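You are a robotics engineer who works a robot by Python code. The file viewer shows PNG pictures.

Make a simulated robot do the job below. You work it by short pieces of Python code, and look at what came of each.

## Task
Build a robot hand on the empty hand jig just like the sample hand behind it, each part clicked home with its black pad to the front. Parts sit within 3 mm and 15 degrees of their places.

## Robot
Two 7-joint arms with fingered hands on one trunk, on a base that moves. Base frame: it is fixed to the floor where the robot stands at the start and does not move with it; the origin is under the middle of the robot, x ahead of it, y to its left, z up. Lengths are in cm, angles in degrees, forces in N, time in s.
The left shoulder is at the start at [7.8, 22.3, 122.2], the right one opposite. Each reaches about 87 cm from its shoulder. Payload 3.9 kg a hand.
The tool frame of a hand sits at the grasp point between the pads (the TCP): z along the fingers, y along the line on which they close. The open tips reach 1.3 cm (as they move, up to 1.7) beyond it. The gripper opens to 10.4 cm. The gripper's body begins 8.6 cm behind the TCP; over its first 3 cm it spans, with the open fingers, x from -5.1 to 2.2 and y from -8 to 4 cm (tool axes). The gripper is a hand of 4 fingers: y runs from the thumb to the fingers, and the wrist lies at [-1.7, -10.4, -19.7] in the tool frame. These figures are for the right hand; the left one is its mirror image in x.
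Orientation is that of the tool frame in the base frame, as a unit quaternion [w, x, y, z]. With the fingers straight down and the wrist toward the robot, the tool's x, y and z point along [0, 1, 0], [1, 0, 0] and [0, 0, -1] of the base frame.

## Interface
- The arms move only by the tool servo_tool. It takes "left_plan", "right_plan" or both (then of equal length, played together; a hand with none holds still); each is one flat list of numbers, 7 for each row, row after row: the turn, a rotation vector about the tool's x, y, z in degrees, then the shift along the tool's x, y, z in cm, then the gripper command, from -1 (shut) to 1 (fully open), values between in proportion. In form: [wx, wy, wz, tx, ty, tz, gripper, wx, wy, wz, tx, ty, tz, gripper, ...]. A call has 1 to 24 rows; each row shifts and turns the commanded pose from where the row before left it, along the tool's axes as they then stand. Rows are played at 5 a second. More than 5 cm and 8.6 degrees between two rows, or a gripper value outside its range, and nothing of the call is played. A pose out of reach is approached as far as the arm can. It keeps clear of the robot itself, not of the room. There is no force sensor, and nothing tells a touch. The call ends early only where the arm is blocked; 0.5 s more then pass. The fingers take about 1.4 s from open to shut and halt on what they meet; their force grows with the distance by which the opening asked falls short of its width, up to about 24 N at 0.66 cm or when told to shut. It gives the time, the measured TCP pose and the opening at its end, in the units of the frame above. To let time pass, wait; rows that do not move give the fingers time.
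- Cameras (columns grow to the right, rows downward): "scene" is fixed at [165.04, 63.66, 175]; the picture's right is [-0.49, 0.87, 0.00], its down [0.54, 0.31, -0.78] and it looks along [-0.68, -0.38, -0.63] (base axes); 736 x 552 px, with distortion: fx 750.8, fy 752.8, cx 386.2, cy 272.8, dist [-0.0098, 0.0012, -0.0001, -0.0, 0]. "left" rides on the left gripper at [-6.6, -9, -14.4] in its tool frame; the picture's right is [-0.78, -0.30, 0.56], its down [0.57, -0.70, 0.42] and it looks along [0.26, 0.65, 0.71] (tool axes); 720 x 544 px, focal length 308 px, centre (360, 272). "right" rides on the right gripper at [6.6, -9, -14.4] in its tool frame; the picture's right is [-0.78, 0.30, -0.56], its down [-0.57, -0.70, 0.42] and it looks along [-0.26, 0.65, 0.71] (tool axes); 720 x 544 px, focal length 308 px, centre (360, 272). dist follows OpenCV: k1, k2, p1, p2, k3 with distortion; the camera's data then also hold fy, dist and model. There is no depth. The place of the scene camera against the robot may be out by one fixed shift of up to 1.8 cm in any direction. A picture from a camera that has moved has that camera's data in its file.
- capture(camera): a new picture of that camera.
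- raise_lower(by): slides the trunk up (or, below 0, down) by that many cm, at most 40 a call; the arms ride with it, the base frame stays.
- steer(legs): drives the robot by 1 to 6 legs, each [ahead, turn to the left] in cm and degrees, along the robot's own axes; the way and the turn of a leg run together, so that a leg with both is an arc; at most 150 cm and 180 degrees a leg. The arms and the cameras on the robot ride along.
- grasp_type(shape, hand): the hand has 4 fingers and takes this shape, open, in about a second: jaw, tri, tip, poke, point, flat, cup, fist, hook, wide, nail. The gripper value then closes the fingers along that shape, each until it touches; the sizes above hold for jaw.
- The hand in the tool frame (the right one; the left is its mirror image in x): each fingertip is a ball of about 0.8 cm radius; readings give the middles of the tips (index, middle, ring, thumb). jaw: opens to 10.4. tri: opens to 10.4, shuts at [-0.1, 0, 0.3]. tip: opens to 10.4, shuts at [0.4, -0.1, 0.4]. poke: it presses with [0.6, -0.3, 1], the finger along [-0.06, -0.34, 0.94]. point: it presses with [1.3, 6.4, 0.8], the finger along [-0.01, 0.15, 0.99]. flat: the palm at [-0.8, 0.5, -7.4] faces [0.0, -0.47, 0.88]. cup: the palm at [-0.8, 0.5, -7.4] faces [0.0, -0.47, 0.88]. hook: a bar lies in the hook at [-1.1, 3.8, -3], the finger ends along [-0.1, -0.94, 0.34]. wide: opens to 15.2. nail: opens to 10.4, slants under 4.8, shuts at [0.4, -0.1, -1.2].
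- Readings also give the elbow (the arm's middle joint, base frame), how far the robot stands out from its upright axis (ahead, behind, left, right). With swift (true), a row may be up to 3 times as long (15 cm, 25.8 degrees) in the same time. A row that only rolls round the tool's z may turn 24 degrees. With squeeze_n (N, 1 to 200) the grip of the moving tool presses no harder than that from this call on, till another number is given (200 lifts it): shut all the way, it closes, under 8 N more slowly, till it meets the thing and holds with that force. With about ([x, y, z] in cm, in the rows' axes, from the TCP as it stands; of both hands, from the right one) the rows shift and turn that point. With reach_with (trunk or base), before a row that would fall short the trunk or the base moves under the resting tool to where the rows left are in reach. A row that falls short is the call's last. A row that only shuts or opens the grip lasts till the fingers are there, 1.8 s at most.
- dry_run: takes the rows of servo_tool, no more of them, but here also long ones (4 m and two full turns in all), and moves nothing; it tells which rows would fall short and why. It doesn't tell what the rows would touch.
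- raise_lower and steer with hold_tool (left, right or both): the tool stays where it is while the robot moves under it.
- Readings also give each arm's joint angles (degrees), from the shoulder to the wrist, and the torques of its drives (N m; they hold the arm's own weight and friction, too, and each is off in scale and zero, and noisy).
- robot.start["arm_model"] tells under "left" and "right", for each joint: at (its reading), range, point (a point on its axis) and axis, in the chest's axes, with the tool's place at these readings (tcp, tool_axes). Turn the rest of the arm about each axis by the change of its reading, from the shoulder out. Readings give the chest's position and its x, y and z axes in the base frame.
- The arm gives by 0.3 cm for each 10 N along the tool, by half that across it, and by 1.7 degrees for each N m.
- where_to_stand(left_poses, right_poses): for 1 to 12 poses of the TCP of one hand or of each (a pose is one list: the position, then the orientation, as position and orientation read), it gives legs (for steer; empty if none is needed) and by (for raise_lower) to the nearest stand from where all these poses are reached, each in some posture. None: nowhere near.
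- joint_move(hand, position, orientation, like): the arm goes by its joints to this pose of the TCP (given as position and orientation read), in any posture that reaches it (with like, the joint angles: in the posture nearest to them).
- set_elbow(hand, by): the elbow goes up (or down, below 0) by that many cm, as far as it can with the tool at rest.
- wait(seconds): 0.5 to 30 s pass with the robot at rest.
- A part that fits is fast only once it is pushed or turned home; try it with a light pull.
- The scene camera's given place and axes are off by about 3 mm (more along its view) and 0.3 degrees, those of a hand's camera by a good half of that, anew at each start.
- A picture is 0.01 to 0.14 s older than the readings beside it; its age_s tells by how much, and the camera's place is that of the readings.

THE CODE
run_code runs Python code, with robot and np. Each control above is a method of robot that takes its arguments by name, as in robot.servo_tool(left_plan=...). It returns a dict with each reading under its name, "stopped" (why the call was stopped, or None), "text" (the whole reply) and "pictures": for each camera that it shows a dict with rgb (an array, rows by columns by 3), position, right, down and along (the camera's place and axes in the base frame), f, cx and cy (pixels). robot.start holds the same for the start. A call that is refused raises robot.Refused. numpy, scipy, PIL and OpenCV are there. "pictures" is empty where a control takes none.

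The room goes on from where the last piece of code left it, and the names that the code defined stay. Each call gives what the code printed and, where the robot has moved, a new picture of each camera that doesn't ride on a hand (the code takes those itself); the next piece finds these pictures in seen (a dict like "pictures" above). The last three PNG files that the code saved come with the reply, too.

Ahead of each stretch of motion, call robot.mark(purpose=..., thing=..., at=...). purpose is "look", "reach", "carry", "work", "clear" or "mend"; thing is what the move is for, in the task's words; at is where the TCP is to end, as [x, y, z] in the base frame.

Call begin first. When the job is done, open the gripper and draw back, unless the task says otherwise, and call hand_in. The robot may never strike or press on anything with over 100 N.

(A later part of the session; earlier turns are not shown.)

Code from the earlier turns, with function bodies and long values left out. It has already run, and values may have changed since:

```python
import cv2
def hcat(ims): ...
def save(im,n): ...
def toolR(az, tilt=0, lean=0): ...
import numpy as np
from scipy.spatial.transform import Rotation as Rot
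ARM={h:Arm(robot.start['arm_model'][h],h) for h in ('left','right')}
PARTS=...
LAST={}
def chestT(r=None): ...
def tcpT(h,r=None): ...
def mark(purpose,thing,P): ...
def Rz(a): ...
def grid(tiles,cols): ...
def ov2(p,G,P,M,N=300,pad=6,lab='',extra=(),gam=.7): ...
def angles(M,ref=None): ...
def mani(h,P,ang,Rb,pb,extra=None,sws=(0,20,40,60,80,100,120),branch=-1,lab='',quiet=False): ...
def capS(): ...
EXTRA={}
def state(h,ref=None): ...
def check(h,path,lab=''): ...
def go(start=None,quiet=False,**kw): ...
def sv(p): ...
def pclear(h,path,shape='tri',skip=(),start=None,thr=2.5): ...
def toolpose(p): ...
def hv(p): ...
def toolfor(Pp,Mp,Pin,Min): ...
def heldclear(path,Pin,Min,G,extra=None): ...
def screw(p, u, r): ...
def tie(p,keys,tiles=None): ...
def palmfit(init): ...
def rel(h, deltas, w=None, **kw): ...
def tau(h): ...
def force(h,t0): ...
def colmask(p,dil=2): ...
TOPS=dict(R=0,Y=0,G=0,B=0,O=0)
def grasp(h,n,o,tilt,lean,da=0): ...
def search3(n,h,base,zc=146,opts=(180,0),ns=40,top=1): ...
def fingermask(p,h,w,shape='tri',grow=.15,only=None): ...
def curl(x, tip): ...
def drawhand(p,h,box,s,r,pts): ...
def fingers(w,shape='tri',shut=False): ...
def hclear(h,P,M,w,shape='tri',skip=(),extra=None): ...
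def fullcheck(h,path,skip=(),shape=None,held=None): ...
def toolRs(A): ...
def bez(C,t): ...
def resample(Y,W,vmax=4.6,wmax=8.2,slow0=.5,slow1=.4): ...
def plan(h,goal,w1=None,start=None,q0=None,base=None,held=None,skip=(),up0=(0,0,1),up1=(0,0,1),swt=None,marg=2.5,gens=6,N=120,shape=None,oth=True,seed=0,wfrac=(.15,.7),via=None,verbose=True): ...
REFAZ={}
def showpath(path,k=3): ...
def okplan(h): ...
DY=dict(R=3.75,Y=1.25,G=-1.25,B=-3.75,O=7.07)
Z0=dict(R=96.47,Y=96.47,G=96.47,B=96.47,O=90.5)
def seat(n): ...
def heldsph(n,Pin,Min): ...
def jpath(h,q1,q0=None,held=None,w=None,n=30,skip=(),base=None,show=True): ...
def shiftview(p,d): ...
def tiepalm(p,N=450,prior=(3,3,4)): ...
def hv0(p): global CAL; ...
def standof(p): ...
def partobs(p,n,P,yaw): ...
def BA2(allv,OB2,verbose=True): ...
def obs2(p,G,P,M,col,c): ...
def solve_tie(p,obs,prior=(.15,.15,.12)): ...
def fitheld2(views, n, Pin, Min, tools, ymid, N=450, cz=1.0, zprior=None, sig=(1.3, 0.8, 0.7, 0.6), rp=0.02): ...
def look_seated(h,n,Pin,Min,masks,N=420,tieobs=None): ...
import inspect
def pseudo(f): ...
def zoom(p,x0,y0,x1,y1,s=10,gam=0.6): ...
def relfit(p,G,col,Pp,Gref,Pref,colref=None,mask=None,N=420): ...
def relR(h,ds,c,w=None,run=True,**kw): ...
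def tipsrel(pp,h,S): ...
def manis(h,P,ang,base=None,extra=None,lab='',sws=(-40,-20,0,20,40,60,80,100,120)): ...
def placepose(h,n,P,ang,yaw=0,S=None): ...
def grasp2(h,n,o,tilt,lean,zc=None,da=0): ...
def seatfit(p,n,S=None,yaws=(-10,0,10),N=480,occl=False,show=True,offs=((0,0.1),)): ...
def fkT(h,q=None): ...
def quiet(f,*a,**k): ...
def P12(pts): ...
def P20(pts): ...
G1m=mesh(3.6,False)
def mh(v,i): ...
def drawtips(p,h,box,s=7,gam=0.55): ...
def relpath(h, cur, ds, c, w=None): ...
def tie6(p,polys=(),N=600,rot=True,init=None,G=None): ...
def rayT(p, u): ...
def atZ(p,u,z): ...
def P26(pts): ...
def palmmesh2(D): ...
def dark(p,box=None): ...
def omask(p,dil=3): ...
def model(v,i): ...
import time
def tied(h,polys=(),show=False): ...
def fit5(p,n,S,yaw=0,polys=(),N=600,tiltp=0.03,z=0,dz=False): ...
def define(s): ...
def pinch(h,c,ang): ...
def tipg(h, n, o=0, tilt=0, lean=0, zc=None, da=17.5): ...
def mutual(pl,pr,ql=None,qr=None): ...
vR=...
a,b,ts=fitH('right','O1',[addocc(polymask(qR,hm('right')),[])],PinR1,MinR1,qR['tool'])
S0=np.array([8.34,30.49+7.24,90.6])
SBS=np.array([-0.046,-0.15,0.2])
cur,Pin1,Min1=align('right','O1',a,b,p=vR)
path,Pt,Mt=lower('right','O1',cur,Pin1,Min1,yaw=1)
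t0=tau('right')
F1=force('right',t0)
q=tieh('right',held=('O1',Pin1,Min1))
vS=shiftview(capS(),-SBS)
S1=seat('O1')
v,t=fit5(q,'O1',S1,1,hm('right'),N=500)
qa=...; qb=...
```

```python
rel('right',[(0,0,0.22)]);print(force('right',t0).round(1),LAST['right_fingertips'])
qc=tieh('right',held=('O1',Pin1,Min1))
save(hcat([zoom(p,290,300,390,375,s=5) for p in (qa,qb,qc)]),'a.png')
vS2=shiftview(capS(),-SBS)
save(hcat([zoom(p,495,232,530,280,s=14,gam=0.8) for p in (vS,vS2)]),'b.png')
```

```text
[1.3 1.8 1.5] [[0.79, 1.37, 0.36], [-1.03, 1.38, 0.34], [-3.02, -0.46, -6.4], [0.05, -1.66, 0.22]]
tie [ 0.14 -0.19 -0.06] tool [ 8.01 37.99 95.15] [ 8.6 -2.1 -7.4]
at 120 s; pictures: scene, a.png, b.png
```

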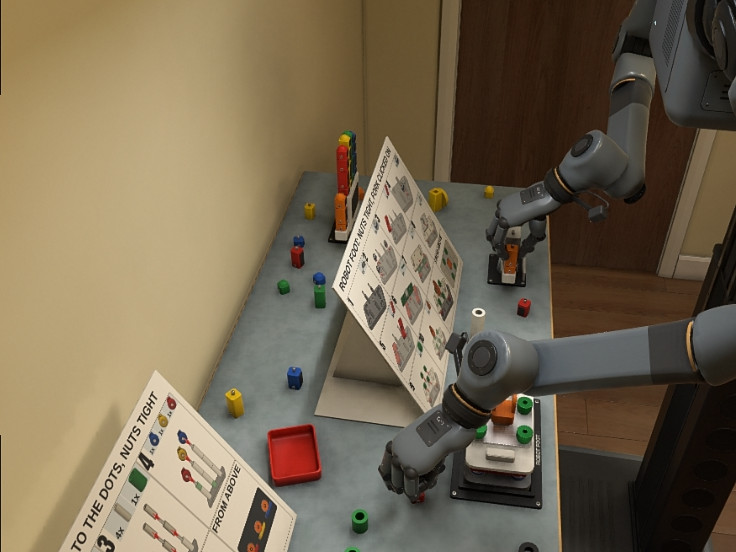

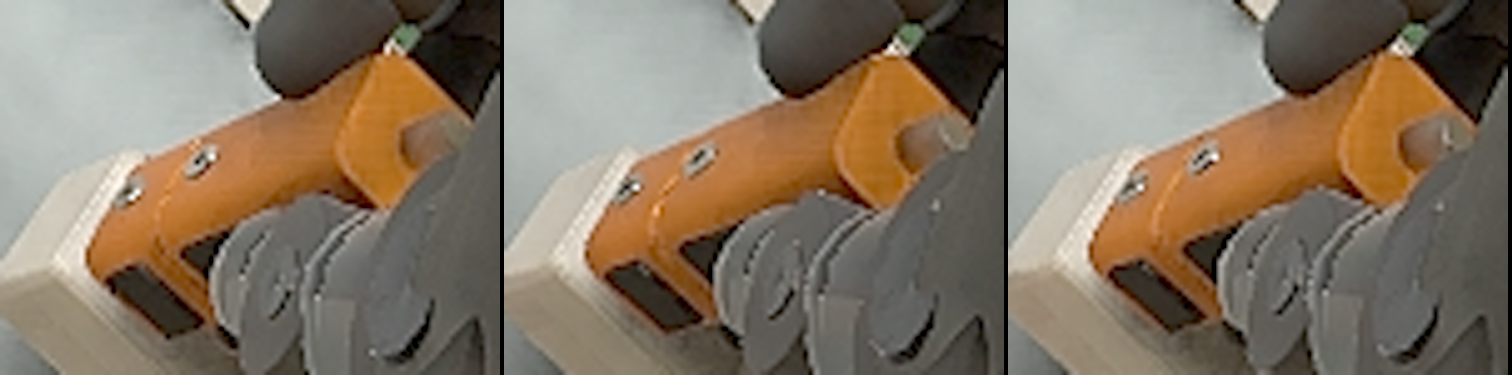

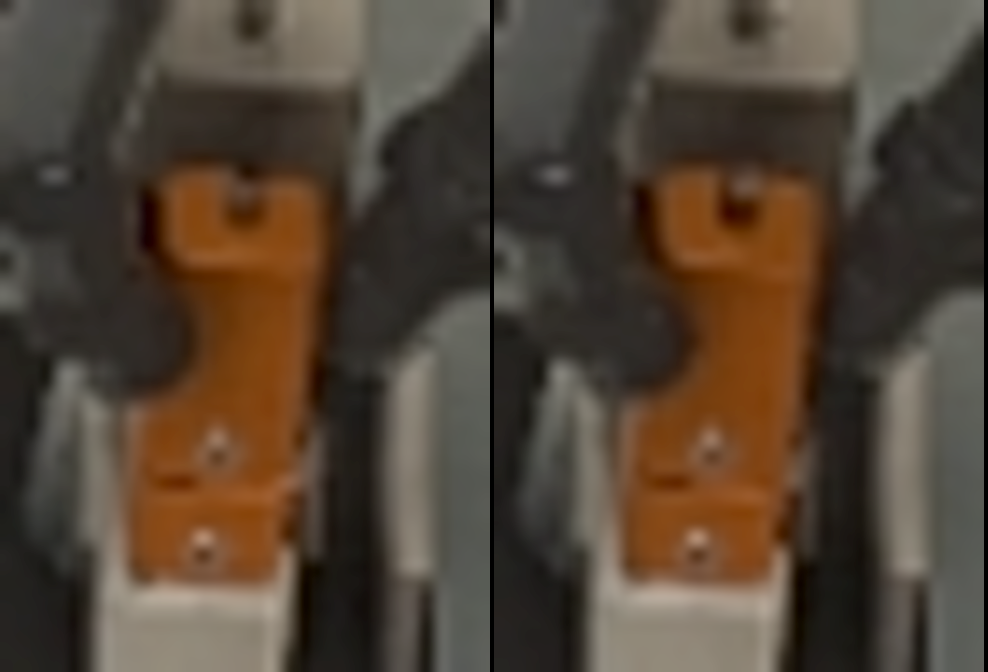

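```python
tp=tau('right')
mark('clear',label('O1'),tcpT('right')[0]+[0,0,4])
rel('right',[(0,0,0,3.6)]);print('pull was',(-force('right',tp)).round(1),'free',force('right',t0).round(1),LAST['right_fingertips'],LAST['right_gripper_width'])
BUILT['O1']=(S1.copy(),1.);TOPS['O']=1.6+3.6
qd=tieh('right')
save(hcat([zoom(p,290,290,400,385,s=7) for p in (qc,qd)]),'a.png')
```

```text
pull was [0.4 2.4 2.1] free [ 0.8 -0.6 -0.6] [[0.94, 2.53, 0.38], [-1.09, 2.5, 0.35], [-2.97, -0.69, -5.47], [0.0, -2.73, 0.26]] 3.67
tie [ 0.02 -0.23  0.05] tool [ 8.02 38.1  95.3 ] [ 8.6 -2.3 -7.5]
at 122 s; pictures: scene, a.png
```

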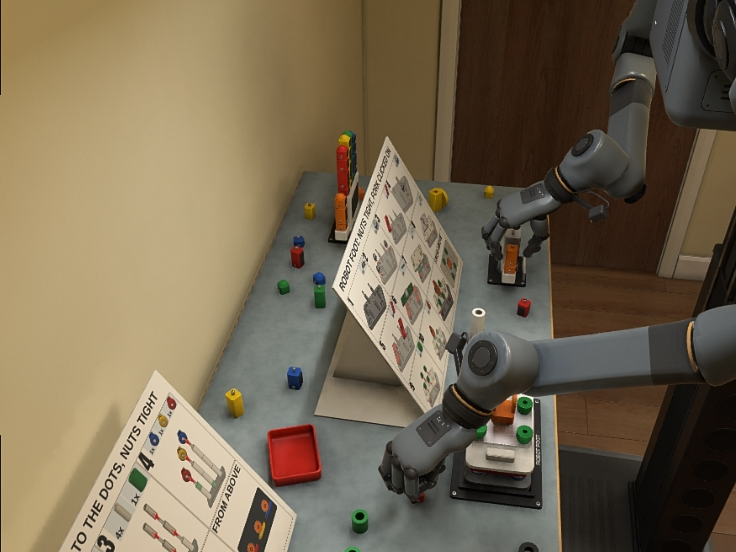

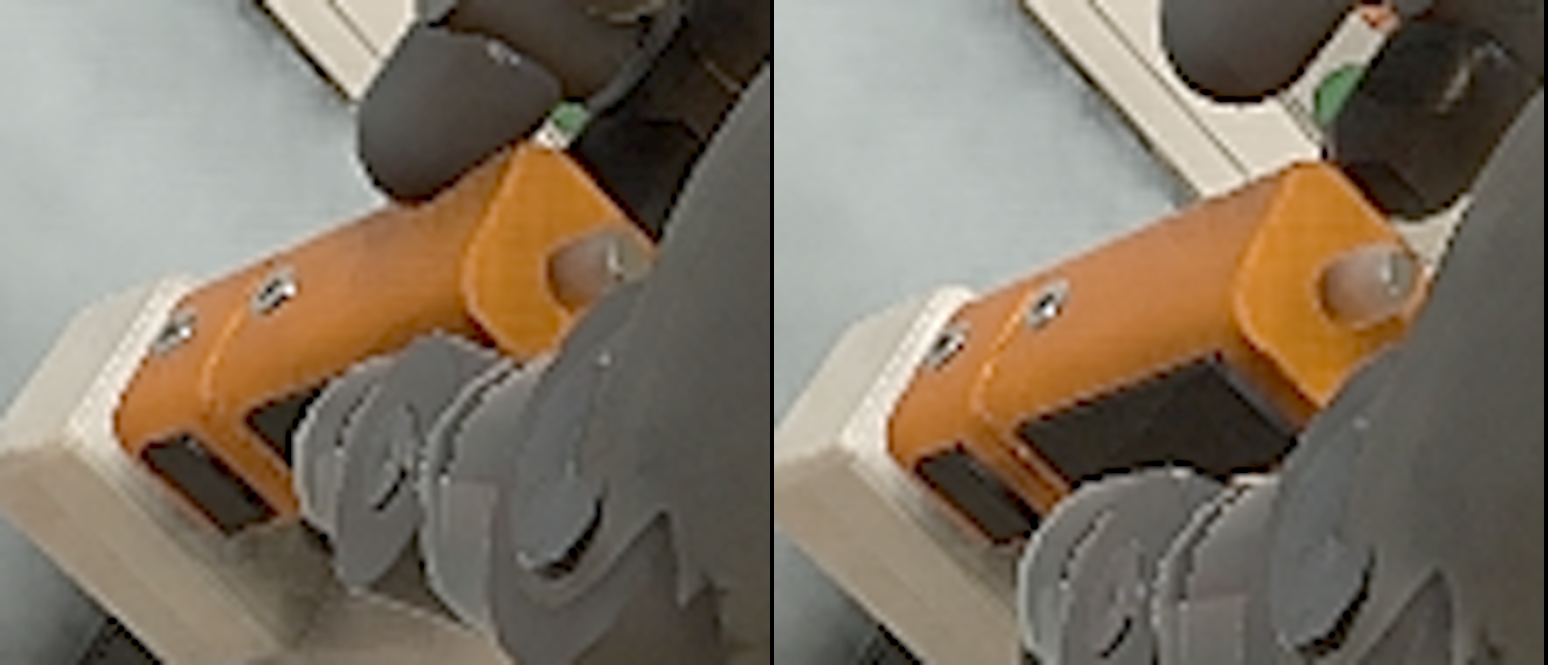

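```python
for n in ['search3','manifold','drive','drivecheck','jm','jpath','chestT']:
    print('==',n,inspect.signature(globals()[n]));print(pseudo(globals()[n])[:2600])
print(chestT());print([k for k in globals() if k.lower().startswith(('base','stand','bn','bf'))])
print({k:np.round(v,1).tolist() for k,v in PARTS.items()})
```

```text
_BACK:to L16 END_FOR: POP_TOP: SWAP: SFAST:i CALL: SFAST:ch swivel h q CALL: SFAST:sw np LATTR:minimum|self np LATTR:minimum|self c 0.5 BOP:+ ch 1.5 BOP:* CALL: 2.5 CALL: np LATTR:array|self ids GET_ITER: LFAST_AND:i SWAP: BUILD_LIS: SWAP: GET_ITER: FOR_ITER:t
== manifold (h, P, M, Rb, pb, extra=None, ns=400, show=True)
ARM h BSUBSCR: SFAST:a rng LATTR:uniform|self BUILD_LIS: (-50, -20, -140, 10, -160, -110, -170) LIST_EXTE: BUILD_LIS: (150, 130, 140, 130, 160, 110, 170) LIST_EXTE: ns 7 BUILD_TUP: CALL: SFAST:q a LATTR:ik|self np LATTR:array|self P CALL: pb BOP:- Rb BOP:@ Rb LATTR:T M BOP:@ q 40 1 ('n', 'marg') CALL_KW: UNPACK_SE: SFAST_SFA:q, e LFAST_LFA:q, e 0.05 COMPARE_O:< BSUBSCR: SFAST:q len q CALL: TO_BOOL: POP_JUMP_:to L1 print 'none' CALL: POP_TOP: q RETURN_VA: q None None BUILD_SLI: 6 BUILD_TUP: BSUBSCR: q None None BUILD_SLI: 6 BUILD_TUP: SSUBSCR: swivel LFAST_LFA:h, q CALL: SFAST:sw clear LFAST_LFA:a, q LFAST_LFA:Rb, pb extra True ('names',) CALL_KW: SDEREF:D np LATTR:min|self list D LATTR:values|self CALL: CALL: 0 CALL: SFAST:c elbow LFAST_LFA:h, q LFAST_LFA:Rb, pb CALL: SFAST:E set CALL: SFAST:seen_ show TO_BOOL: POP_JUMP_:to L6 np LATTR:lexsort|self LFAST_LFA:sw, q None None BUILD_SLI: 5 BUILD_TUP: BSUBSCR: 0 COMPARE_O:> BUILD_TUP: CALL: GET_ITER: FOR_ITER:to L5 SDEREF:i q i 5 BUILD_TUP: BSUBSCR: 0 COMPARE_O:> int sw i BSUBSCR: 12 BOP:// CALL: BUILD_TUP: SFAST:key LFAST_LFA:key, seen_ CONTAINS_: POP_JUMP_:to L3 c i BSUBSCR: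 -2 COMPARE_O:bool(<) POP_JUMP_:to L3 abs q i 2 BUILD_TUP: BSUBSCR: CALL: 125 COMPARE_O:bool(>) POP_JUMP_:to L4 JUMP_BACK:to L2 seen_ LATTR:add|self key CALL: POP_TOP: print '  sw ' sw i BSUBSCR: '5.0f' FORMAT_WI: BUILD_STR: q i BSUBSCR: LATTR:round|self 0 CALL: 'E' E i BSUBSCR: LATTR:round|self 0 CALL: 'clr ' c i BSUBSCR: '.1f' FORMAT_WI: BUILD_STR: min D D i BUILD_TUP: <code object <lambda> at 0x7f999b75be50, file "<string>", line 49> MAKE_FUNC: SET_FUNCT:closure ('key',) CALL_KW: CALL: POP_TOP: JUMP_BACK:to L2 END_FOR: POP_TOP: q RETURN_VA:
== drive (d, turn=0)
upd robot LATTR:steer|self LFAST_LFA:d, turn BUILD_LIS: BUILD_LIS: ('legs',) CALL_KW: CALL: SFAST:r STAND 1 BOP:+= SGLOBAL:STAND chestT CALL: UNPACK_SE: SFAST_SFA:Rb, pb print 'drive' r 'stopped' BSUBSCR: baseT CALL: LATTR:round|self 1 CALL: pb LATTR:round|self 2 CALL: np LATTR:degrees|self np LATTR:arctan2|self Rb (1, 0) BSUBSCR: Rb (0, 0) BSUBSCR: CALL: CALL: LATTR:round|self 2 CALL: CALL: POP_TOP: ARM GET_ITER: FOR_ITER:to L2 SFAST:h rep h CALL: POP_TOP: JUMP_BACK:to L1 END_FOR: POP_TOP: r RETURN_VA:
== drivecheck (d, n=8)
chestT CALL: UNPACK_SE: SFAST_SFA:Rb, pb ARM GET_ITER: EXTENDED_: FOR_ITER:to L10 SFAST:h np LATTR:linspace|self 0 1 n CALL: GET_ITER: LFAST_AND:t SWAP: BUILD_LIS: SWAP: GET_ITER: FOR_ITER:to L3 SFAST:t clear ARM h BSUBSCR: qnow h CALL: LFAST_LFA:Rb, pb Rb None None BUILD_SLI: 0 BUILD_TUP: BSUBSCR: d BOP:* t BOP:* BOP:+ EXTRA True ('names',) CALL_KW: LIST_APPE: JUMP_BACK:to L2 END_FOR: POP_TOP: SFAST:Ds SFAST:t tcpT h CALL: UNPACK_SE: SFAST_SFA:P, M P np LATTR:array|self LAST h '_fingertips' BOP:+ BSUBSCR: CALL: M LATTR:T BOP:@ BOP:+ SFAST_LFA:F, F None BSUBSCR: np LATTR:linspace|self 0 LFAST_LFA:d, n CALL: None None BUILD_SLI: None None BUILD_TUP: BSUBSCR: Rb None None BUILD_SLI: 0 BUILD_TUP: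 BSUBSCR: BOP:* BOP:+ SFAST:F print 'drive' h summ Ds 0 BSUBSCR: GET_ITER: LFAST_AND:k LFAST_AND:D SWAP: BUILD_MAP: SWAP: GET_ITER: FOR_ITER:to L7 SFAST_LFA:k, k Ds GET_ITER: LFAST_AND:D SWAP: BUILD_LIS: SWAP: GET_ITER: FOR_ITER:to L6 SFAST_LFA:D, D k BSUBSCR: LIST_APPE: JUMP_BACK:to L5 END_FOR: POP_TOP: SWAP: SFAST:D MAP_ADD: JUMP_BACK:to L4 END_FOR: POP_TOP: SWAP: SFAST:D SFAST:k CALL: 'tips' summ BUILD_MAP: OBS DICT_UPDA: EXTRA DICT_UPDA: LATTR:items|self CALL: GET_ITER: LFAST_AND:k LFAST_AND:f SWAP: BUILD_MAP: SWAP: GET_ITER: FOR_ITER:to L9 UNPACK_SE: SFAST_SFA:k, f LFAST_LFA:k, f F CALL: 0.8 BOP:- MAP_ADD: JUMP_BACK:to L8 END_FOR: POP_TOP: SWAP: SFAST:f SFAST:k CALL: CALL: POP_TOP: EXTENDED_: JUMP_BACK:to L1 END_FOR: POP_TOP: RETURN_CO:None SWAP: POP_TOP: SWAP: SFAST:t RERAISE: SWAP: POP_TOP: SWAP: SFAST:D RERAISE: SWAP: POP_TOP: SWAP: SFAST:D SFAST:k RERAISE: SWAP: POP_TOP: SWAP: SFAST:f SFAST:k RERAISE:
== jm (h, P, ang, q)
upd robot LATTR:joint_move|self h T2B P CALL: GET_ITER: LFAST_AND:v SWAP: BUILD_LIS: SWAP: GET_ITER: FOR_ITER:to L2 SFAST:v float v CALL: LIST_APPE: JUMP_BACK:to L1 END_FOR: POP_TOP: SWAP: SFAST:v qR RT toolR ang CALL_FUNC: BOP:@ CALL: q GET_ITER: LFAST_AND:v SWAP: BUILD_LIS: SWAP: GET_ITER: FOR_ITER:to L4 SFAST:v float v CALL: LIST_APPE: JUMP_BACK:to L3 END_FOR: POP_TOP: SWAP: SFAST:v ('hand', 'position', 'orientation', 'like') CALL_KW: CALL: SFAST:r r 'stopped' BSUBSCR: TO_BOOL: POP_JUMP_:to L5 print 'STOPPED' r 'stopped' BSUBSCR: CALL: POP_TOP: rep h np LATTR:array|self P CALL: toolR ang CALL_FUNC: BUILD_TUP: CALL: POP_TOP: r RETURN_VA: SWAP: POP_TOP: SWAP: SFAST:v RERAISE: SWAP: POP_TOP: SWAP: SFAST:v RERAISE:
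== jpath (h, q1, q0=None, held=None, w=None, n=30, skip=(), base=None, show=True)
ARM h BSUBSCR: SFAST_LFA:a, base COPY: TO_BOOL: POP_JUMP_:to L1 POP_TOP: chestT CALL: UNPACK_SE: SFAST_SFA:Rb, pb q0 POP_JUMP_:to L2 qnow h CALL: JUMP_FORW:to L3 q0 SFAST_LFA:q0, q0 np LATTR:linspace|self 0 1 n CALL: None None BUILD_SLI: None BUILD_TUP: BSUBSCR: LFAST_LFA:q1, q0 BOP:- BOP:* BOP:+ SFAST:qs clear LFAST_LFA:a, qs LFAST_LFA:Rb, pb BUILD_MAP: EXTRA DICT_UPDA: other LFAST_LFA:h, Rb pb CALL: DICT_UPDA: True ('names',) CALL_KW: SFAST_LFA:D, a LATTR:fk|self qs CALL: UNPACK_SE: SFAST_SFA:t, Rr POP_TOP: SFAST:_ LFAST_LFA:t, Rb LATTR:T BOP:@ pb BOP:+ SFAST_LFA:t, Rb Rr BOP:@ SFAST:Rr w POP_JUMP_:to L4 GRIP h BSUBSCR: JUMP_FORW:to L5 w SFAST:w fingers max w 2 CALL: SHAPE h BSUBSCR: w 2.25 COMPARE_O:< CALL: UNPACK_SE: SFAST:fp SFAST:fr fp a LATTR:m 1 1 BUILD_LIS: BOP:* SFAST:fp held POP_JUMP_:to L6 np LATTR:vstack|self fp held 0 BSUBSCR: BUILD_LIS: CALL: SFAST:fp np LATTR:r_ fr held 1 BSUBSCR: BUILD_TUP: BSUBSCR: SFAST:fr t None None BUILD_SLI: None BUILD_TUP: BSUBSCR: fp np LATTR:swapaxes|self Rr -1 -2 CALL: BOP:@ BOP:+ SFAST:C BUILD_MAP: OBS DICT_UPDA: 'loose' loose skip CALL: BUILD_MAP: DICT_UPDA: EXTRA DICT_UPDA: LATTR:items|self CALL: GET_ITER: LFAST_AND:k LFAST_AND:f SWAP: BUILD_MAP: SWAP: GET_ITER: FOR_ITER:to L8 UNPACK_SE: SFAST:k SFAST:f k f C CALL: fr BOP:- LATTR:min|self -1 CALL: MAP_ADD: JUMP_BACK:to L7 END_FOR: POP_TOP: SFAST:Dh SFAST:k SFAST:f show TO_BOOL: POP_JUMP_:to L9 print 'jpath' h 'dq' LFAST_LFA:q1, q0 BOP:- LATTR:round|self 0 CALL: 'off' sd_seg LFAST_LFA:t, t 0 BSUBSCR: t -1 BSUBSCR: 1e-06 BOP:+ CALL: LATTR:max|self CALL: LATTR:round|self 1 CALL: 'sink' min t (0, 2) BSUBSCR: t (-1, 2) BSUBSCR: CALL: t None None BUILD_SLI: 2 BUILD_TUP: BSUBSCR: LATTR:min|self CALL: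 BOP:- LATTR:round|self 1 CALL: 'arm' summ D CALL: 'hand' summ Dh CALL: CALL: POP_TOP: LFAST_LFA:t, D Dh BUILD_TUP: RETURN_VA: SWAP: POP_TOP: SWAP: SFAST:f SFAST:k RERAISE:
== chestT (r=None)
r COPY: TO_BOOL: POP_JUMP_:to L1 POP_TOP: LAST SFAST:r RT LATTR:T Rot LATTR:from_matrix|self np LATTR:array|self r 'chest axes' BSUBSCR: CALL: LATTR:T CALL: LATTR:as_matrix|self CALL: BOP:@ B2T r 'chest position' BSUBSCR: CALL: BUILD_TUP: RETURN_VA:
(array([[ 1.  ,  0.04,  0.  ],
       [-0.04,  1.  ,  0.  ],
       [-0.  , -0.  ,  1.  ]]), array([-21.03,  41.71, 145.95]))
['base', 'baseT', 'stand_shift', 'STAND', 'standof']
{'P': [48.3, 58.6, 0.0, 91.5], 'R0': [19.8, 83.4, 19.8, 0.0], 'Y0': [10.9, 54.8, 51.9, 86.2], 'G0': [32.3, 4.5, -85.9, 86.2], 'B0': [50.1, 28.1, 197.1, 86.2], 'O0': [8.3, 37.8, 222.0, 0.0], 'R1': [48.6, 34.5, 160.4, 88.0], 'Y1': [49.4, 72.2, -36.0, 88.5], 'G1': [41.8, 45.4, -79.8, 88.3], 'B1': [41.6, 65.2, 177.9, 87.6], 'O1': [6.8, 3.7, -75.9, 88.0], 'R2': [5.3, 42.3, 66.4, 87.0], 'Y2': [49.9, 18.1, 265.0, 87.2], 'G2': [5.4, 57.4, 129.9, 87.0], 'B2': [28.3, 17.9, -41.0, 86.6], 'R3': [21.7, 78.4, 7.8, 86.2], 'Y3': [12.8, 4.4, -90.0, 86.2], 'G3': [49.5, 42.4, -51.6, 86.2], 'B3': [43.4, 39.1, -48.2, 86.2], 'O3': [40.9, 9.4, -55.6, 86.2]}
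at 122 s; pictures: none, as the robot has not moved
```

```python
define('''
def baseAt(dx,zc=None):
    Rb,pb=chestT();pb=pb+Rb[:,0]*dx
    if zc: pb[2]=zc
    return Rb,pb
def tsearch(n,h,base,opts=(0,180,90,-90),tilts=(-12,-6,0,6,12,18),leans=(-15,-8,0,8,15),ns=36,top=2,zc=None,w=3.2,show=True):
    Rb,pb=base;a=ARM[h];C=[]
    for o in opts:
        for t in tilts:
            for l in leans:
                P,ang=tipg(h,n,o,t,l,zc);M=toolR(*ang)
                D=hclear(h,P,M,w,'tip',skip=(n,));tb=D.pop('table');k=min(D,key=D.get)
                if D[k]>0.35 and tb>-0.1: C.append((o,t,l,P,M,ang,D[k],k))
    if not C: print(n,h[0],'no hand clearance');return []
    Ps=np.repeat(np.array([(c[3]-pb)@Rb for c in C]),ns,0);Ms=np.repeat(np.array([Rb.T@c[4] for c in C]),ns,0)
    q=rng.uniform([-50,-20,-140,10,-160,-110,-170],[150,130,140,130,160,110,170],(len(Ps),7))
    q,e=a.ik(Ps,Ms,q,n=40,marg=1);ok=np.where(e<0.05)[0];out=[]
    if len(ok):
        q=q[ok];ids=ok//ns;D=clear(a,q,Rb,pb,EXTRA,names=True);D['table']=D['table']+2;c=np.min(list(D.values()),0);cf=comfort(a,q);sw=swivel(h,q)
        pen=np.array([abs(C[i][1])*0.06+abs(C[i][2])*0.04 for i in ids]);ch=np.array([C[i][6] for i in ids])
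        sc=np.minimum(c,3.5)+np.minimum(ch,1.5)+np.minimum(cf,20)*0.08-pen
        for o in opts:
            for br in (-1,1):
                m=np.where((np.array([C[i][0] for i in ids])==o)&(q[:,5]*br>0)&(c>0.8)&(cf>4))[0]
                if len(m):
                    j=m[sc[m].argmax()];cc=C[ids[j]]
                    out.append(dict(sc=sc[j],o=o,t=cc[1],l=cc[2],P=cc[3],ang=cc[5],q=q[j],sw=sw[j],c=c[j],ch=cc[6],k=cc[7],cf=cf[j],br=br,ka=min(D,key=lambda k:D[k][j])))
    out.sort(key=lambda d:-d['sc'])
    if show:
        if not out: print(n,h[0],'unreachable')
        for d in out[:top]: print(n,h[0],'o%d%s t%d l%d az%.0f sw%.0f arm %.1f%s hand %.1f%s cf%.0f'%(d['o'],'-+'[d['br']>0],d['t'],d['l'],d['ang'][0],d['sw'],d['c'],d['ka'][:2],d['ch'],d['k'][:2],d['cf']),d['q'].round(0))
    return out
''')
tt=time.time();BF=baseAt(20,146);FAR={}
for n in ['B0','R1','Y1','G1','B1','Y2','G3','B3','O3','G0']:
    for h in ('left','right'):
        FAR[n,h]=tsearch(n,h,BF,top=4)
print(time.time()-tt)
```

```text
B0 l o90+ t0 l8 az305 sw117 arm 1.1wa hand 1.1wa cf26 [  63.    3. -111.   41. -129.   10. -142.]
B0 l o90- t0 l8 az305 sw96 arm 1.1wa hand 1.1wa cf27 [  58.    7. -120.   49.   -7.  -14.   98.]
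B0 r unreachable
R1 l o90+ t0 l8 az268 sw97 arm 3.5sa hand 3.2lo cf36 [  56.   21. -111.   54.  -11.   17.   63.]
R1 l o90- t0 l8 az268 sw130 arm 3.5sa hand 3.2lo cf14 [  69.   16. -114.   62.  150.  -11.  -84.]
R1 l o180+ t0 l-8 az358 sw138 arm 2.1sa hand 2.1sa cf19 [  78.    5. -128.   63. -140.   36.  -53.]
R1 l o-90+ t18 l-15 az87 sw112 arm 2.3sa hand 1.8lo cf24 [  68.    1. -113.   42. -101.   58.  -21.]
R1 r o180+ t0 l-8 az323 sw133 arm 3.1wa hand 3.0lo cf20 [  75.    3. -127.   55. -117.   62.  -53.]
R1 r o0- t18 l-15 az143 sw104 arm 2.4sa hand 2.4sa cf52 [  57.   31.  -95.   73.  108.  -38. -114.]
R1 r o-90+ t18 l-15 az53 sw108 arm 2.5wa hand 2.5wa cf18 [  61.   28. -101.   72. -146.   36. -144.]
R1 r o0+ t18 l-8 az143 sw118 arm 1.7wa hand 1.7wa cf22 [  66.   23. -125.   52.  -26.   37.   35.]
Y1 l o90+ t-12 l0 az71 sw128 arm 4.2wa hand 4.2wa cf26 [  60.   40. -112.   70. -138.   72.  -29.]
Y1 l o0- t-12 l8 az-19 sw100 arm 3.6wa hand 3.6wa cf17 [  10.   60.  -48.   76. -147.   -0. -155.]
Y1 l o0+ t-6 l8 az-18 sw67 arm 2.8wa hand 2.8wa cf30 [  -4.   44.  -23.   72. -109.   14.  142.]
Y1 l o-90- t18 l8 az-109 sw127 arm 4.2wa hand 4.0lo cf44 [  51.   60.  -96.   78.  120.  -30. -107.]
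Y1 r unreachable
G1 l o180+ t0 l-8 az118 sw86 arm 3.8sa hand 2.5lo cf25 [  54.    8.  -90.   47. -120.   90.    2.]
G1 l o0- t0 l-15 az-62 sw136 arm 3.6ca hand 2.6lo cf24 [  71.   34. -123.   86.  129.   -1.  -31.]
G1 l o-90- t12 l0 az-153 sw78 arm 3.8ca hand 4.1lo cf52 [ 44.  30. -80.  80.  82. -63. -99.]
G1 l o0+ t6 l-15 az-62 sw96 arm 3.7ca hand 2.3lo cf36 [ 48.  39. -96.  67. -66.  25. 136.]
G1 r o180- t0 l8 az83 sw111 arm 3.4ca hand 2.6lo cf38 [  64.   21. -109.   75.  104.  -17.  -32.]
G1 r o-90- t12 l0 az-187 sw66 arm 3.7ca hand 4.4wa cf26 [  49.    3.  -79.   55.   79.  -74. -119.]
G1 r o0+ t12 l0 az-97 sw90 arm 4.3st hand 2.2lo cf18 [  59.   -5.  -94.   35. -113.   81.  -25.]
G1 r o-90+ t18 l0 az-186 sw109 arm 3.4wa hand 4.6lo cf25 [  68.    4. -122.   43.  -49.   51.   40.]
B1 l o-90+ t0 l0 az105 sw132 arm 3.5st hand 2.9st cf21 [  69.   31. -126.   68.  -96.   66.  -12.]
B1 l o90- t0 l-8 az286 sw130 arm 3.5ca hand 3.5ca cf26 [ 50.  59. -98.  82. 138. -27. -83.]
B1 l o90+ t0 l-8 az286 sw132 arm 3.5ca hand 3.5ca cf25 [  54.   58. -122.   75.    9.   26.   49.]
B1 l o0+ t6 l0 az195 sw130 arm 2.5wa hand 1.9st cf22 [  62.   42. -125.   57.  -40.   57.   17.]
B1 r o-90- t-12 l-8 az71 sw130 arm 1.5ca hand 1.5ca cf6 [  65.  -17. -128.   29. -121.   -9. -140.]
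Y2 l unreachable
Y2 r o180+ t0 l-15 az427 sw110 arm 2.6wa hand 2.6wa cf50 [ 41.  53. -97.  78.  38.   8.   2.]
Y2 r o180- t0 l-15 az427 sw-3 arm 2.4sa hand 2.6wa cf23 [  6.   0.   9.  77.  41. -64. -94.]
G3 l o90+ t0 l0 az56 sw117 arm 3.1wa hand 2.5lo cf24 [  65.    1. -114.   40. -120.   68.  -45.]
G3 l o90- t6 l8 az56 sw127 arm 1.6ca hand 1.8wa cf16 [  69.   -3. -131.   53.   80.  -67.  143.]
G3 l o0+ t6 l15 az-33 sw153 arm 1.9wa hand 1.9wa cf9 [  80.    4. -138.   67. -152.   36.  -73.]
G3 r o0+ t0 l15 az-70 sw106 arm 4.6ca hand 1.6lo cf19 [  60.   -4. -105.   38. -133.   68.  -28.]
G3 r o90+ t0 l-8 az21 sw141 arm 2.0wa hand 2.0wa cf13 [  76.    2. -130.   61. -151.   37.  -70.]
B3 l o-90+ t0 l8 az-121 sw112 arm 3.7wa hand 2.2lo cf23 [  60.   21. -124.   53.   -4.   35.   39.]
B3 l o-90- t0 l15 az-120 sw95 arm 4.2ca hand 1.7lo cf49 [  48.   28.  -87.   70.  115.  -34. -103.]
B3 l o0+ t0 l-15 az-30 sw122 arm 4.1st hand 0.7lo cf9 [  64.   26. -113.   72. -155.   14.  -86.]
B3 l o0- t0 l-15 az-30 sw118 arm 2.4ca hand 0.7lo cf10 [  64.   26. -129.   70.  -37.  -14.  162.]
B3 r o0+ t0 l-8 az-66 sw93 arm 3.4ca hand 1.1lo cf18 [  55.   -5.  -94.   36. -137.   85.  -49.]
O3 l unreachable
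O3 r o90- t0 l0 az17 sw102 arm 4.5sa hand 3.9lo cf63 [ 13.  63. -71.  81. -38.  -9. 107.]
O3 r o90+ t0 l0 az17 sw49 arm 4.5sa hand 3.9lo cf35 [ -13.   31.   -7.   77. -121.   32.  137.]
O3 r o180- t-6 l0 az107 sw86 arm 3.2sa hand 3.2sa cf41 [  28.   42.  -48.   54.  105.  -74. -116.]
O3 r o180+ t-6 l0 az107 sw118 arm 3.2sa hand 3.2sa cf35 [  44.   44. -110.   37.  -14.   65.   32.]
G0 l unreachable
G0 r o-90- t0 l0 az-193 sw113 arm 3.7sa hand 2.3lo cf27 [  39.   56.  -85.   79.   97.  -73. -145.]
G0 r o-90+ t0 l0 az-193 sw134 arm 4.6tu hand 2.3lo cf26 [  54.   51. -121.   58.  -49.   62.    8.]
G0 r o90- t0 l15 az-14 sw97 arm 3.0tu hand 2.8lo cf47 [-19.  59. -41.  89. -21. -10. 101.]
G0 r o90+ t0 l15 az-14 sw114 arm 3.0tu hand 2.8lo cf23 [  -9.   68.  -42.   87. -141.    8. -129.]
19.463794469833374
at 122 s; pictures: none, as the robot has not moved
```

```python
for dx in (10,20):
  Rb_,pb_=baseAt(dx,148)
  for h in ('left','right'):
    for o in (0,180):
      for z in (97.5,103.5):
        M=toolR(180+o)@Rot.from_euler('z',17.5*ARM[h].m,degrees=True).as_matrix();ang=angles(M).round(0)
        P,_=pinch(h,(8.33,30.5,z),ang)
        mani(h,P,ang,Rb_,pb_,extra=EXTRA,sws=(0,20,40,60,80,100,120),lab='dx%d z%.0f'%(dx,z))
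```

```text
dx10 z98 l [-163.    0.    0.]  0:3.8bu/12 20:3.8bu/22 40:3.8bu/34 60:3.8bu/39 80:3.8bu/38 100:3.8bu/33 120:3.8bu/27
dx10 z104 l [-163.    0.    0.]  0:7.6se/4 20:9.0se/16 40:9.0se/28 60:9.0se/32 80:9.0se/32 100:9.0se/32 120:9.0se/31
dx10 z98 l [17.  0.  0.]  0:3.8bu/14 20:3.8bu/7 40:3.8bu/4 60:3.8bu/7 80:3.8bu/3
dx10 z104 l [17.  0.  0.]  0:5.0se/6 60:4.7se/1 80:2.8se/3
dx10 z98 r [162.   0.   0.]  20:3.8bu/6 40:3.8bu/19 60:3.8bu/19 80:3.8bu/18 100:3.8bu/18 120:3.8bu/19
dx10 z104 r [162.   0.   0.]  20:7.6se/1 40:8.4se/10 60:9.1bu/9 80:9.1bu/8 100:9.1se/8 120:9.1se/9
dx10 z98 r [-18.   0.   0.]  0:3.8bu/22 20:3.8bu/20 40:3.8bu/14 60:3.8bu/1
dx10 z104 r [-18.   0.   0.]  0:4.8se/11 20:5.1se/9 40:5.1se/7 60:5.2se/3
dx20 z98 l [-163.    0.    0.]  0:3.8bu/21 20:3.8bu/31 40:3.8bu/34 60:3.8bu/33 80:3.8bu/33 100:3.8bu/24 120:3.8bu/14
dx20 z104 l [-163.    0.    0.]  0:1.8se/12 20:2.0se/25 40:2.3se/24 60:2.6se/23 80:3.0se/23 100:3.2se/23 120:2.7se/20
dx20 z98 l [17.  0.  0.]  0:-4.9se/4 60:-2.8se/1
dx20 z104 l [17.  0.  0.] 
dx20 z98 r [162.   0.   0.]  0:3.8bu/9 20:3.8bu/13 40:3.8bu/10 60:3.8bu/10 80:3.8bu/10 100:3.8bu/10 120:3.8bu/1
dx20 z104 r [162.   0.   0.]  0:2.3se/1 20:1.8se/1 120:4.5se/1
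dx20 z98 r [-18.   0.   0.]  0:-1.6se/5 20:-0.9se/1
dx20 z104 r [-18.   0.   0.]  80:-1.5se/1
at 122 s; pictures: none, as the robot has not moved
```

```python
define('''
def thumbopen(h,p):
    # mask of the thumb at the present opening, from its reading
    P,M=p['tool'];t=np.array(p['read'][h+'_fingertips'])[3];w=-2*t[1]-1.6
    C=np.array([t,t+[0,-0.35,-0.9],t+[0,-0.6,-1.8],t+[0,-0.9,-3.0],[0,-2.9-0.2*w,-4.6]]);r=np.array([0.95,1.1,1.15,1.35,1.6])
    return sphmask(p,P+C@M.T,r)
def see(h,n,scene=False,N=420):
    p=hv(cap(h));vs=[thumbopen(h,p)]
    if scene: vs.append(scenemask(capS(),h,p['tool'],np.array([PARTS[n][0],PARTS[n][1],86.]),w=GRIP[h]))
    v,ts=fitpart(n,vs,fixh=True,N=N);return p,v,ts
''')
p,v,ts=see('left','R0')
m=thumbopen('left',p);im=p['rgb'].copy();im[m['occ']>0]//=2;im[...,1][m['occ']>0]+=60
save(hcat(ts+[cv2.resize(im[290:430,290:430],(420,420))]),'a.png')
d=[x for x in FAR['O3','right'] if x['o']==180][0];print(d['P'],d['ang'])
Pw=d['P']-chestT()[0][:,0]*20;Pw[2]=97
P0,A0,w0=state('right',0)
pathR=plan('right',(Pw,d['ang']),w1=3.6,start=(P0,A0,3.6),up0=(0,0.3,1),up1=(0,0,0.3),skip=('O1',),swt=80);showpath(pathR,2)
```

```text
R0 [19.82 83.4  20.54  1.6 ] dev 0.0 54.4
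[41.29  9.53 86.38] [106.99  -5.72   1.8 ]
plan right 15 rows cost 22.4 {'err': 0.01, 'arm': 4.0, 'hand': 0.24, 'handmin': 0.76, 'comfort': 15.0, 'sw': 81.0, 'len': 37.0} [ 23.  55. -46.  61. -69.  79.  59.]
(8,38,97|12,-3,-7) > (10,32,101|24,-9,-6) > (12,25,102|39,-12,-4) > (15,20,102|54,-14,-3) > (17,15,102|69,-13,-1) > (19,12,101|84,-12,-0) > (21,10,99|99,-8,1) > (21,10,97|107,-6,2)
at 122 s; pictures: a.png
```

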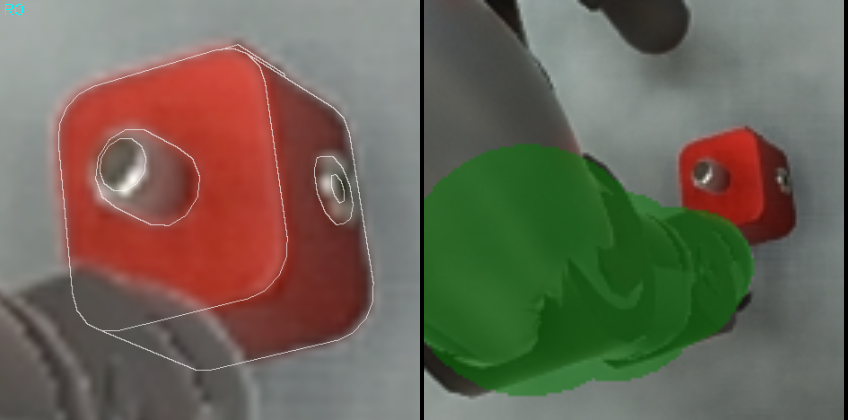

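```python
define('''
def smooth(start,pre,path,post=(),ref=None,step=2,n=None,vmax=4.5,wmax=8.0):
    # one flowing path through start, pre waypoints, a planned path and post waypoints
    wps=[start]+list(pre);az=wps[-1][1][0] if ref is None else ref;L=[]
    for P,M,w in path:
        A=angles(M,az);az=A[0];L.append((P,A,w))
    keep=L[::-1][::step][::-1]
    wps+=keep+list(post)
    return mkpath(wps,n=n,vmax=vmax,wmax=wmax)
def descend(h,cur,g,w=3.0,n=None,w0=None):
    P,M=cur;A=angles(M,g[1][0]);dz=P[2]-g[0][2];w0=GRIP[h] if w0 is None else w0
    wps=[(P,A,w0)]
    if dz>4.5: wps.append((g[0]+[0,0,3.0],g[1],min(w0,3.8)))
    wps+=[(g[0]+[0,0,1.7],g[1],w+0.2),(g[0],g[1],w)]
    return mkpath(wps,n=n or (4 if dz<4.5 else 7),vmax=3.0)
''')
P1=P0+[0,0.3,3.4]
pl=plan('right',(Pw,d['ang']),w1=3.6,start=(P1,A0,3.6),up0=(0,-0.3,0.8),up1=(0,0,0.3),skip=('O1',),swt=80)
pathR=smooth((P0,A0,3.6),[(P0+[0,0.15,1.7],A0,3.6),(P1,A0+[1,0,0],3.6)],pl[1:])
showpath(pathR,2);fullcheck('right',pathR)
PARTS['R0']=(v[0],v[1],v[2],0)
gL=tipg('left','R0',0)
pathL=descend('left',p['tool'],gL,n=5)
fullcheck('left',pathL,skip=('R0',))
if dry2(left=pathL,right=pathR):
    mark('reach',label('R0'),gL[0])
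    r=go(left=pathL,right=pathR,start={'left':p['tool']})
    p2_,v2,ts=see('left','R0');print(LAST['left_fingertips'],LAST['left_gripper_width'])
    print('part rel tool',(p2_['tool'][1].T@(np.r_[v2[:2],85.98]-p2_['tool'][0])).round(2))
    save(hcat(ts),'a.png')
```

```text
plan right 15 rows cost 22.1 {'err': 0.03, 'arm': 5.7, 'hand': 0.98, 'handmin': 2.42, 'comfort': 15.0, 'sw': 81.0, 'len': 33.0} [ 22.  55. -46.  61. -69.  79.  59.]
(8,38,98|9,-2,-8) > (8,35,101|21,-8,-6) > (9,30,102|36,-12,-5) > (11,24,101|51,-14,-3) > (14,19,100|67,-13,-1) > (17,14,99|83,-10,0) > (20,11,98|98,-7,1) > (21,10,97|107,-6,2)
 right 15 rows; ik err 0.01 comfort 15.0 end q [ 23.  55. -46.  61. -69.  79.  59.] sw 81.0 {'built': 4.6}
   hand {'built': 0.69} 
 left 5 rows; ik err 0.0 comfort 48.0 end q [-17.  45. -30.  87. -14. -43.  92.] sw 69.0 {'table': 3.1, 'foot': 1.4, 'tubes': 4.8}
   hand {'table': 0.11, 'foot': 1.2} 
dry: every row is in reach |  | 
left P[19.76 83.79 86.4 ] ang[37.9 -0.   0.5] w2.9 sw69 q[-16.  45. -29.  88. -13. -43.  92.] zc145.9 {'table': 3.2, 'foot': 1.5, 'tubes': 5.0} err[-0.02  0.01  0.09] [ 0.4  0.3 -0.2]
right P[21.04 10.13 96.99] ang[106.8  -5.9   2.2] w3.7 sw82 q[ 23.  56. -47.  61. -68.  79.  59.] zc145.9 {} err[-0.26 -0.11 -0.01] [ 0.1  0.5 -0.2]
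R0 [19.81 83.41 20.53  1.6 ] dev 0.0 67.3
[[-0.94, 2.2, 0.38], [1.08, -0.37, -4.61], [3.02, -0.71, -5.36], [-0.05, -2.43, 0.27]] 2.9
part rel tool [-0.24 -0.15  0.41]
at 126 s; pictures: scene, a.png
```

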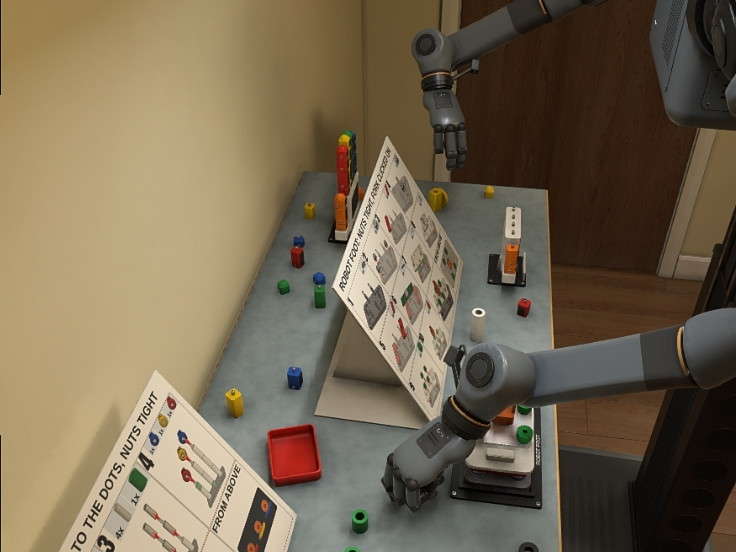

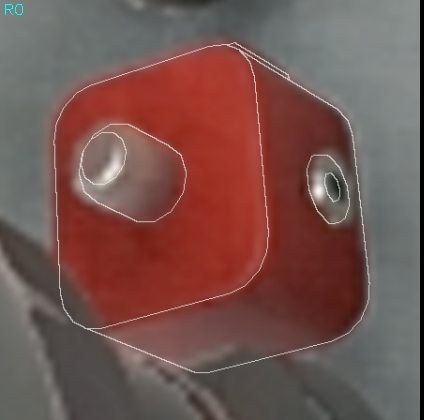

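```python
define('''
HELD={}
def shut(h,n,p,v,other=None):
    P,M=p['tool'];Pin=M.T@(np.r_[v[:2],85.]-P);Min=M.T@Rz(v[2]);PARTS[n]=(v[0],v[1],v[2],0)
    if GRIP[h]>0: rel(h,[(0,0,0,0)])
    PLACED.add(n);q=hv(cap(h));ft=np.array(LAST[h+'_fingertips']);print('tips',ft[0],ft[3],'w',LAST[h+'_gripper_width'])
    a,b,ts=fitH(h,n,[polymask(q,hm(h))],Pin,Min,q['tool'],pri=(0.5,0.5,25,0.05,0.05,0.01),show=False)
    inhand(h,n,a,b,Pin,Min);HELD[h]=(n,a,b);return ts
def inhand(h,n,a,b,Pin,Min):
    ft=np.array(LAST[h+'_fingertips']);u=(b.T@(ft[[0,3]]-a).T).T
    print(' in hand: shift',(a-Pin).round(2),'turn',Rot.from_matrix(Min.T@b).as_rotvec(degrees=True).round(1),'tips in part',u.round(2).tolist())
def carryplan(h,yaw=0,hover=1.5,azref=None,**kw):
    n,Pin,Min=HELD[h];P0,A0,_=state(h,REFAZ.get(h))
    Pq,Mq=toolfor(seat(n)+[0,0,hover],Rz(180+yaw),Pin,Min);Aq=angles(Mq,azref)
    pth=plan(h,(Pq,Aq),w1=2,start=(P0,A0,2.0),held=heldsph(n,Pin,Min),skip=(n,),**kw)
    print('   from',A0.round(0),'to',Aq.round(0));showpath(pth,2)
    return [(P,M,0) for P,M,w in pth]
''')
ts=shut('left','R0',p2_,v2);save(hcat(ts),'a.png')
REFAZ['left']=38
pathL=carryplan('left',azref=197,swt=60)
fullcheck('left',pathL,skip=('R0',));dry2(left=pathL);mutual(pathL,None)
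```

```text
tips [-0.77  1.32  0.34] [ 0.47 -1.49  0.24] w 1.35
 in hand: shift [ 0.32  0.32 -0.01] turn [  2.1   0.5 -11.3] tips in part [[1.4, -0.15, 1.05], [-1.66, -0.41, 1.14]]
plan left 23 rows cost 594.6 {'err': 15.99, 'arm': -2.6, 'hand': 0.0, 'handmin': 0.47, 'comfort': 0.0, 'sw': -38.0, 'len': 55.0} [ -29.  -23.  -25.  112.   -1. -115.  172.]
   from [38.  0.  0.] to [209.   0.  -2.]
(20,84,87|42,0,0) > (19,81,90|57,1,0) > (18,76,92|72,1,0) > (18,71,95|88,2,-0) > (17,66,97|104,1,-0) > (17,61,98|120,1,-0) > (17,56,99|136,1,-0) > (16,51,100|152,0,-0) > (15,47,100|168,-0,-1) > (13,42,100|-176,-0,-1) > (10,37,100|-160,0,-1) > (8,34,99|-151,0,-2)
 left 23 rows; ik err 20.84 comfort 0.0 end q [ -29.  -23.  -25.  112.   -1. -115.  172.] sw -38.0 {'table': 3.8, 'card': 3.6, 'strut': 5.0, 'foot': 1.6, 'tubes': 5.3, 'self': -2.6}
   hand {'table': 0.31, 'foot': 1.59, 'loose': 2.49, 'built': 1.32} 
dry: left hand would fall short: row 11, 12, 13, 14, 15, 16, 17, 18, 19, 20, 21, 22, 23 (row 11: the arm would meet the robot's body; short by 1.2 cm and 4.0 degrees; another posture of the arm reaches the last pose; with reach_with the robot looks for a place from which the rows are in reach) | 
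arms apart: min 24.0 at row 14 end 29.2
at 127 s; pictures: scene, a.png
```

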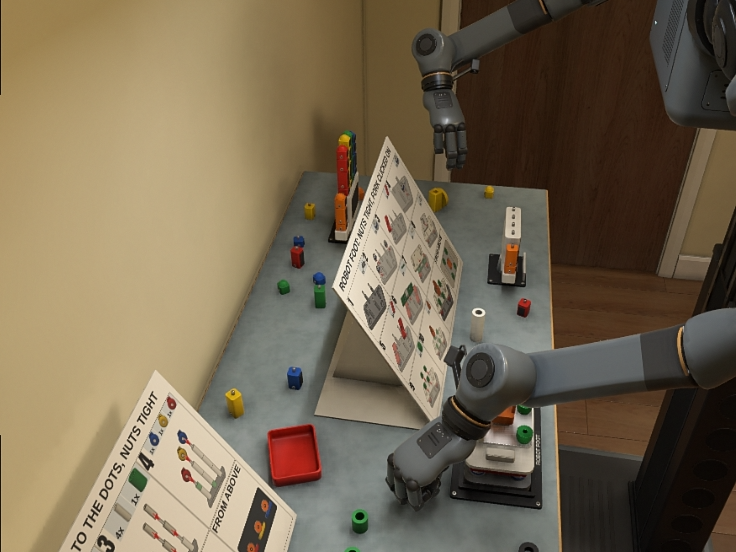

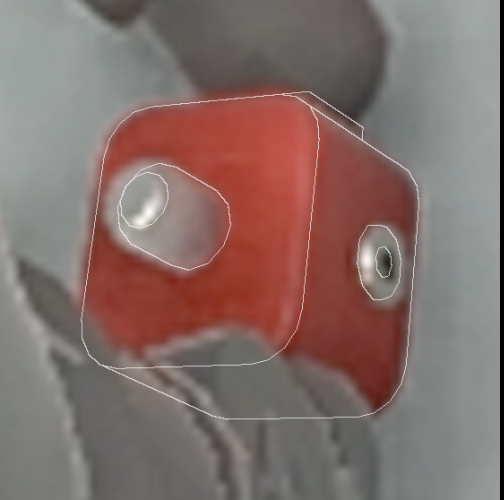

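```python
pathL=carryplan('left',azref=-151,swt=50)
fullcheck('left',pathL,skip=('R0',));dry2(left=pathL);mutual(pathL,None)
```

```text
plan left 25 rows cost 40.7 {'err': 0.01, 'arm': 2.7, 'hand': 0.0, 'handmin': 0.62, 'comfort': 12.0, 'sw': 66.0, 'len': 65.0} [ 46.  27. -78. 103.  84. -71. -72.]
   from [38.  0.  0.] to [-151.    0.   -2.]
(20,84,89|35,0,0) > (20,82,95|20,3,0) > (20,79,100|4,6,-0) > (20,75,103|-12,8,-1) > (20,72,105|-29,10,-1) > (20,68,106|-45,11,-1) > (20,64,107|-61,11,-2) > (19,59,107|-77,11,-2) > (18,54,106|-94,10,-2) > (16,48,105|-110,7,-2) > (13,42,103|-126,5,-2) > (10,36,101|-142,1,-2) > (8,34,99|-151,0,-2)
 left 25 rows; ik err 0.02 comfort 12.0 end q [ 45.  27. -78. 103.  84. -71. -72.] sw 66.0 {'table': 5.5, 'card': 5.0, 'foot': 1.5, 'built': 5.3}
   hand {'table': 0.73, 'foot': 1.68, 'built': 1.35} 
dry: every row is in reach | 
arms apart: min 18.1 at row 24 end 18.1
at 127 s; pictures: scene
```

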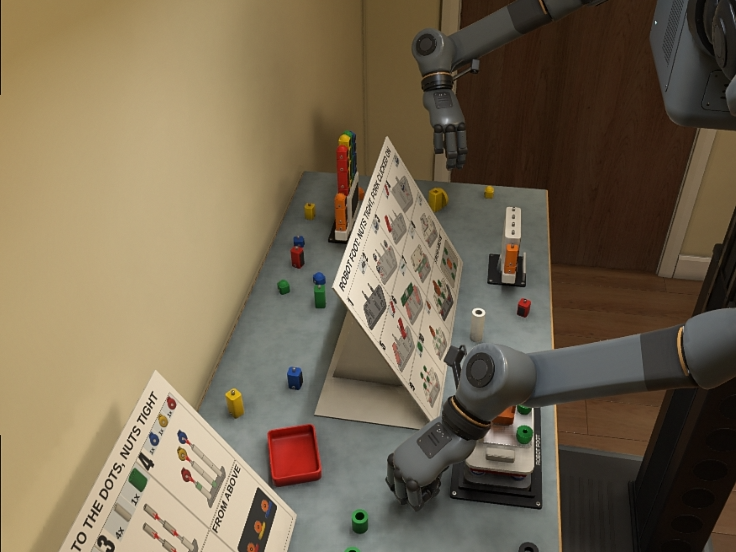

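```python
define('''
def fit24(path,start,n=24):
    path=list(path)
    while len(path)>n:
        pts=[start]+path;best=None
        for i in range(1,len(pts)-1):
            a,b=pts[i-1],pts[i+1];s=max(np.linalg.norm(b[0]-a[0])/4.95,np.degrees(Rot.from_matrix(a[1].T@b[1]).magnitude())/8.55)
            if best is None or s<best[0]: best=(s,i-1)
        if best[0]>1: break
        path.pop(best[1])
    return path
''')
pathL=fit24(pathL,tcpT('left'));print(len(pathL))
mark('carry',label('R0'),pathL[-1][0])
r=go(left=pathL);REFAZ['left']=-151
print(LAST['left_fingertips'])
n,Pin,Min=HELD['left']
cur,a,b=align('left',n,Pin,Min,N=500);inhand('left',n,a,b,Pin,Min)
```

```text
25
left P[ 8.45 34.24 99.29] ang[-151.2    0.6   -1.5] w1.3 sw65 q[ 45.  26. -78. 103.  84. -72. -72.] zc146.1 {'built': 5.3} err[-0.   -0.12 -0.06] [ 0.  -0.2  0.1]
[[-0.77, 1.32, 0.34], [1.09, -0.28, -5.7], [3.03, -0.56, -6.36], [0.01, -1.56, 0.35]]
tie [-0.13 -0.46 -0.68] tool [ 8.67 34.58 99.97] [-151.2    0.6   -1.5]
held R0 d [-0.2  -0.13 -0.01] [  3.3  -4.5 -14.4] cost 54.9 | bottom rel seat [0.24 0.57 2.14] rot [ 5.6 -1.3 14.5]
 in hand: shift [-0.29 -0.18 -0.02] turn [-5.6  1.1 14.4] tips in part [[1.4, -0.27, 1.05], [-1.59, -0.22, 0.95]]
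at 133 s; pictures: scene, a.png
```

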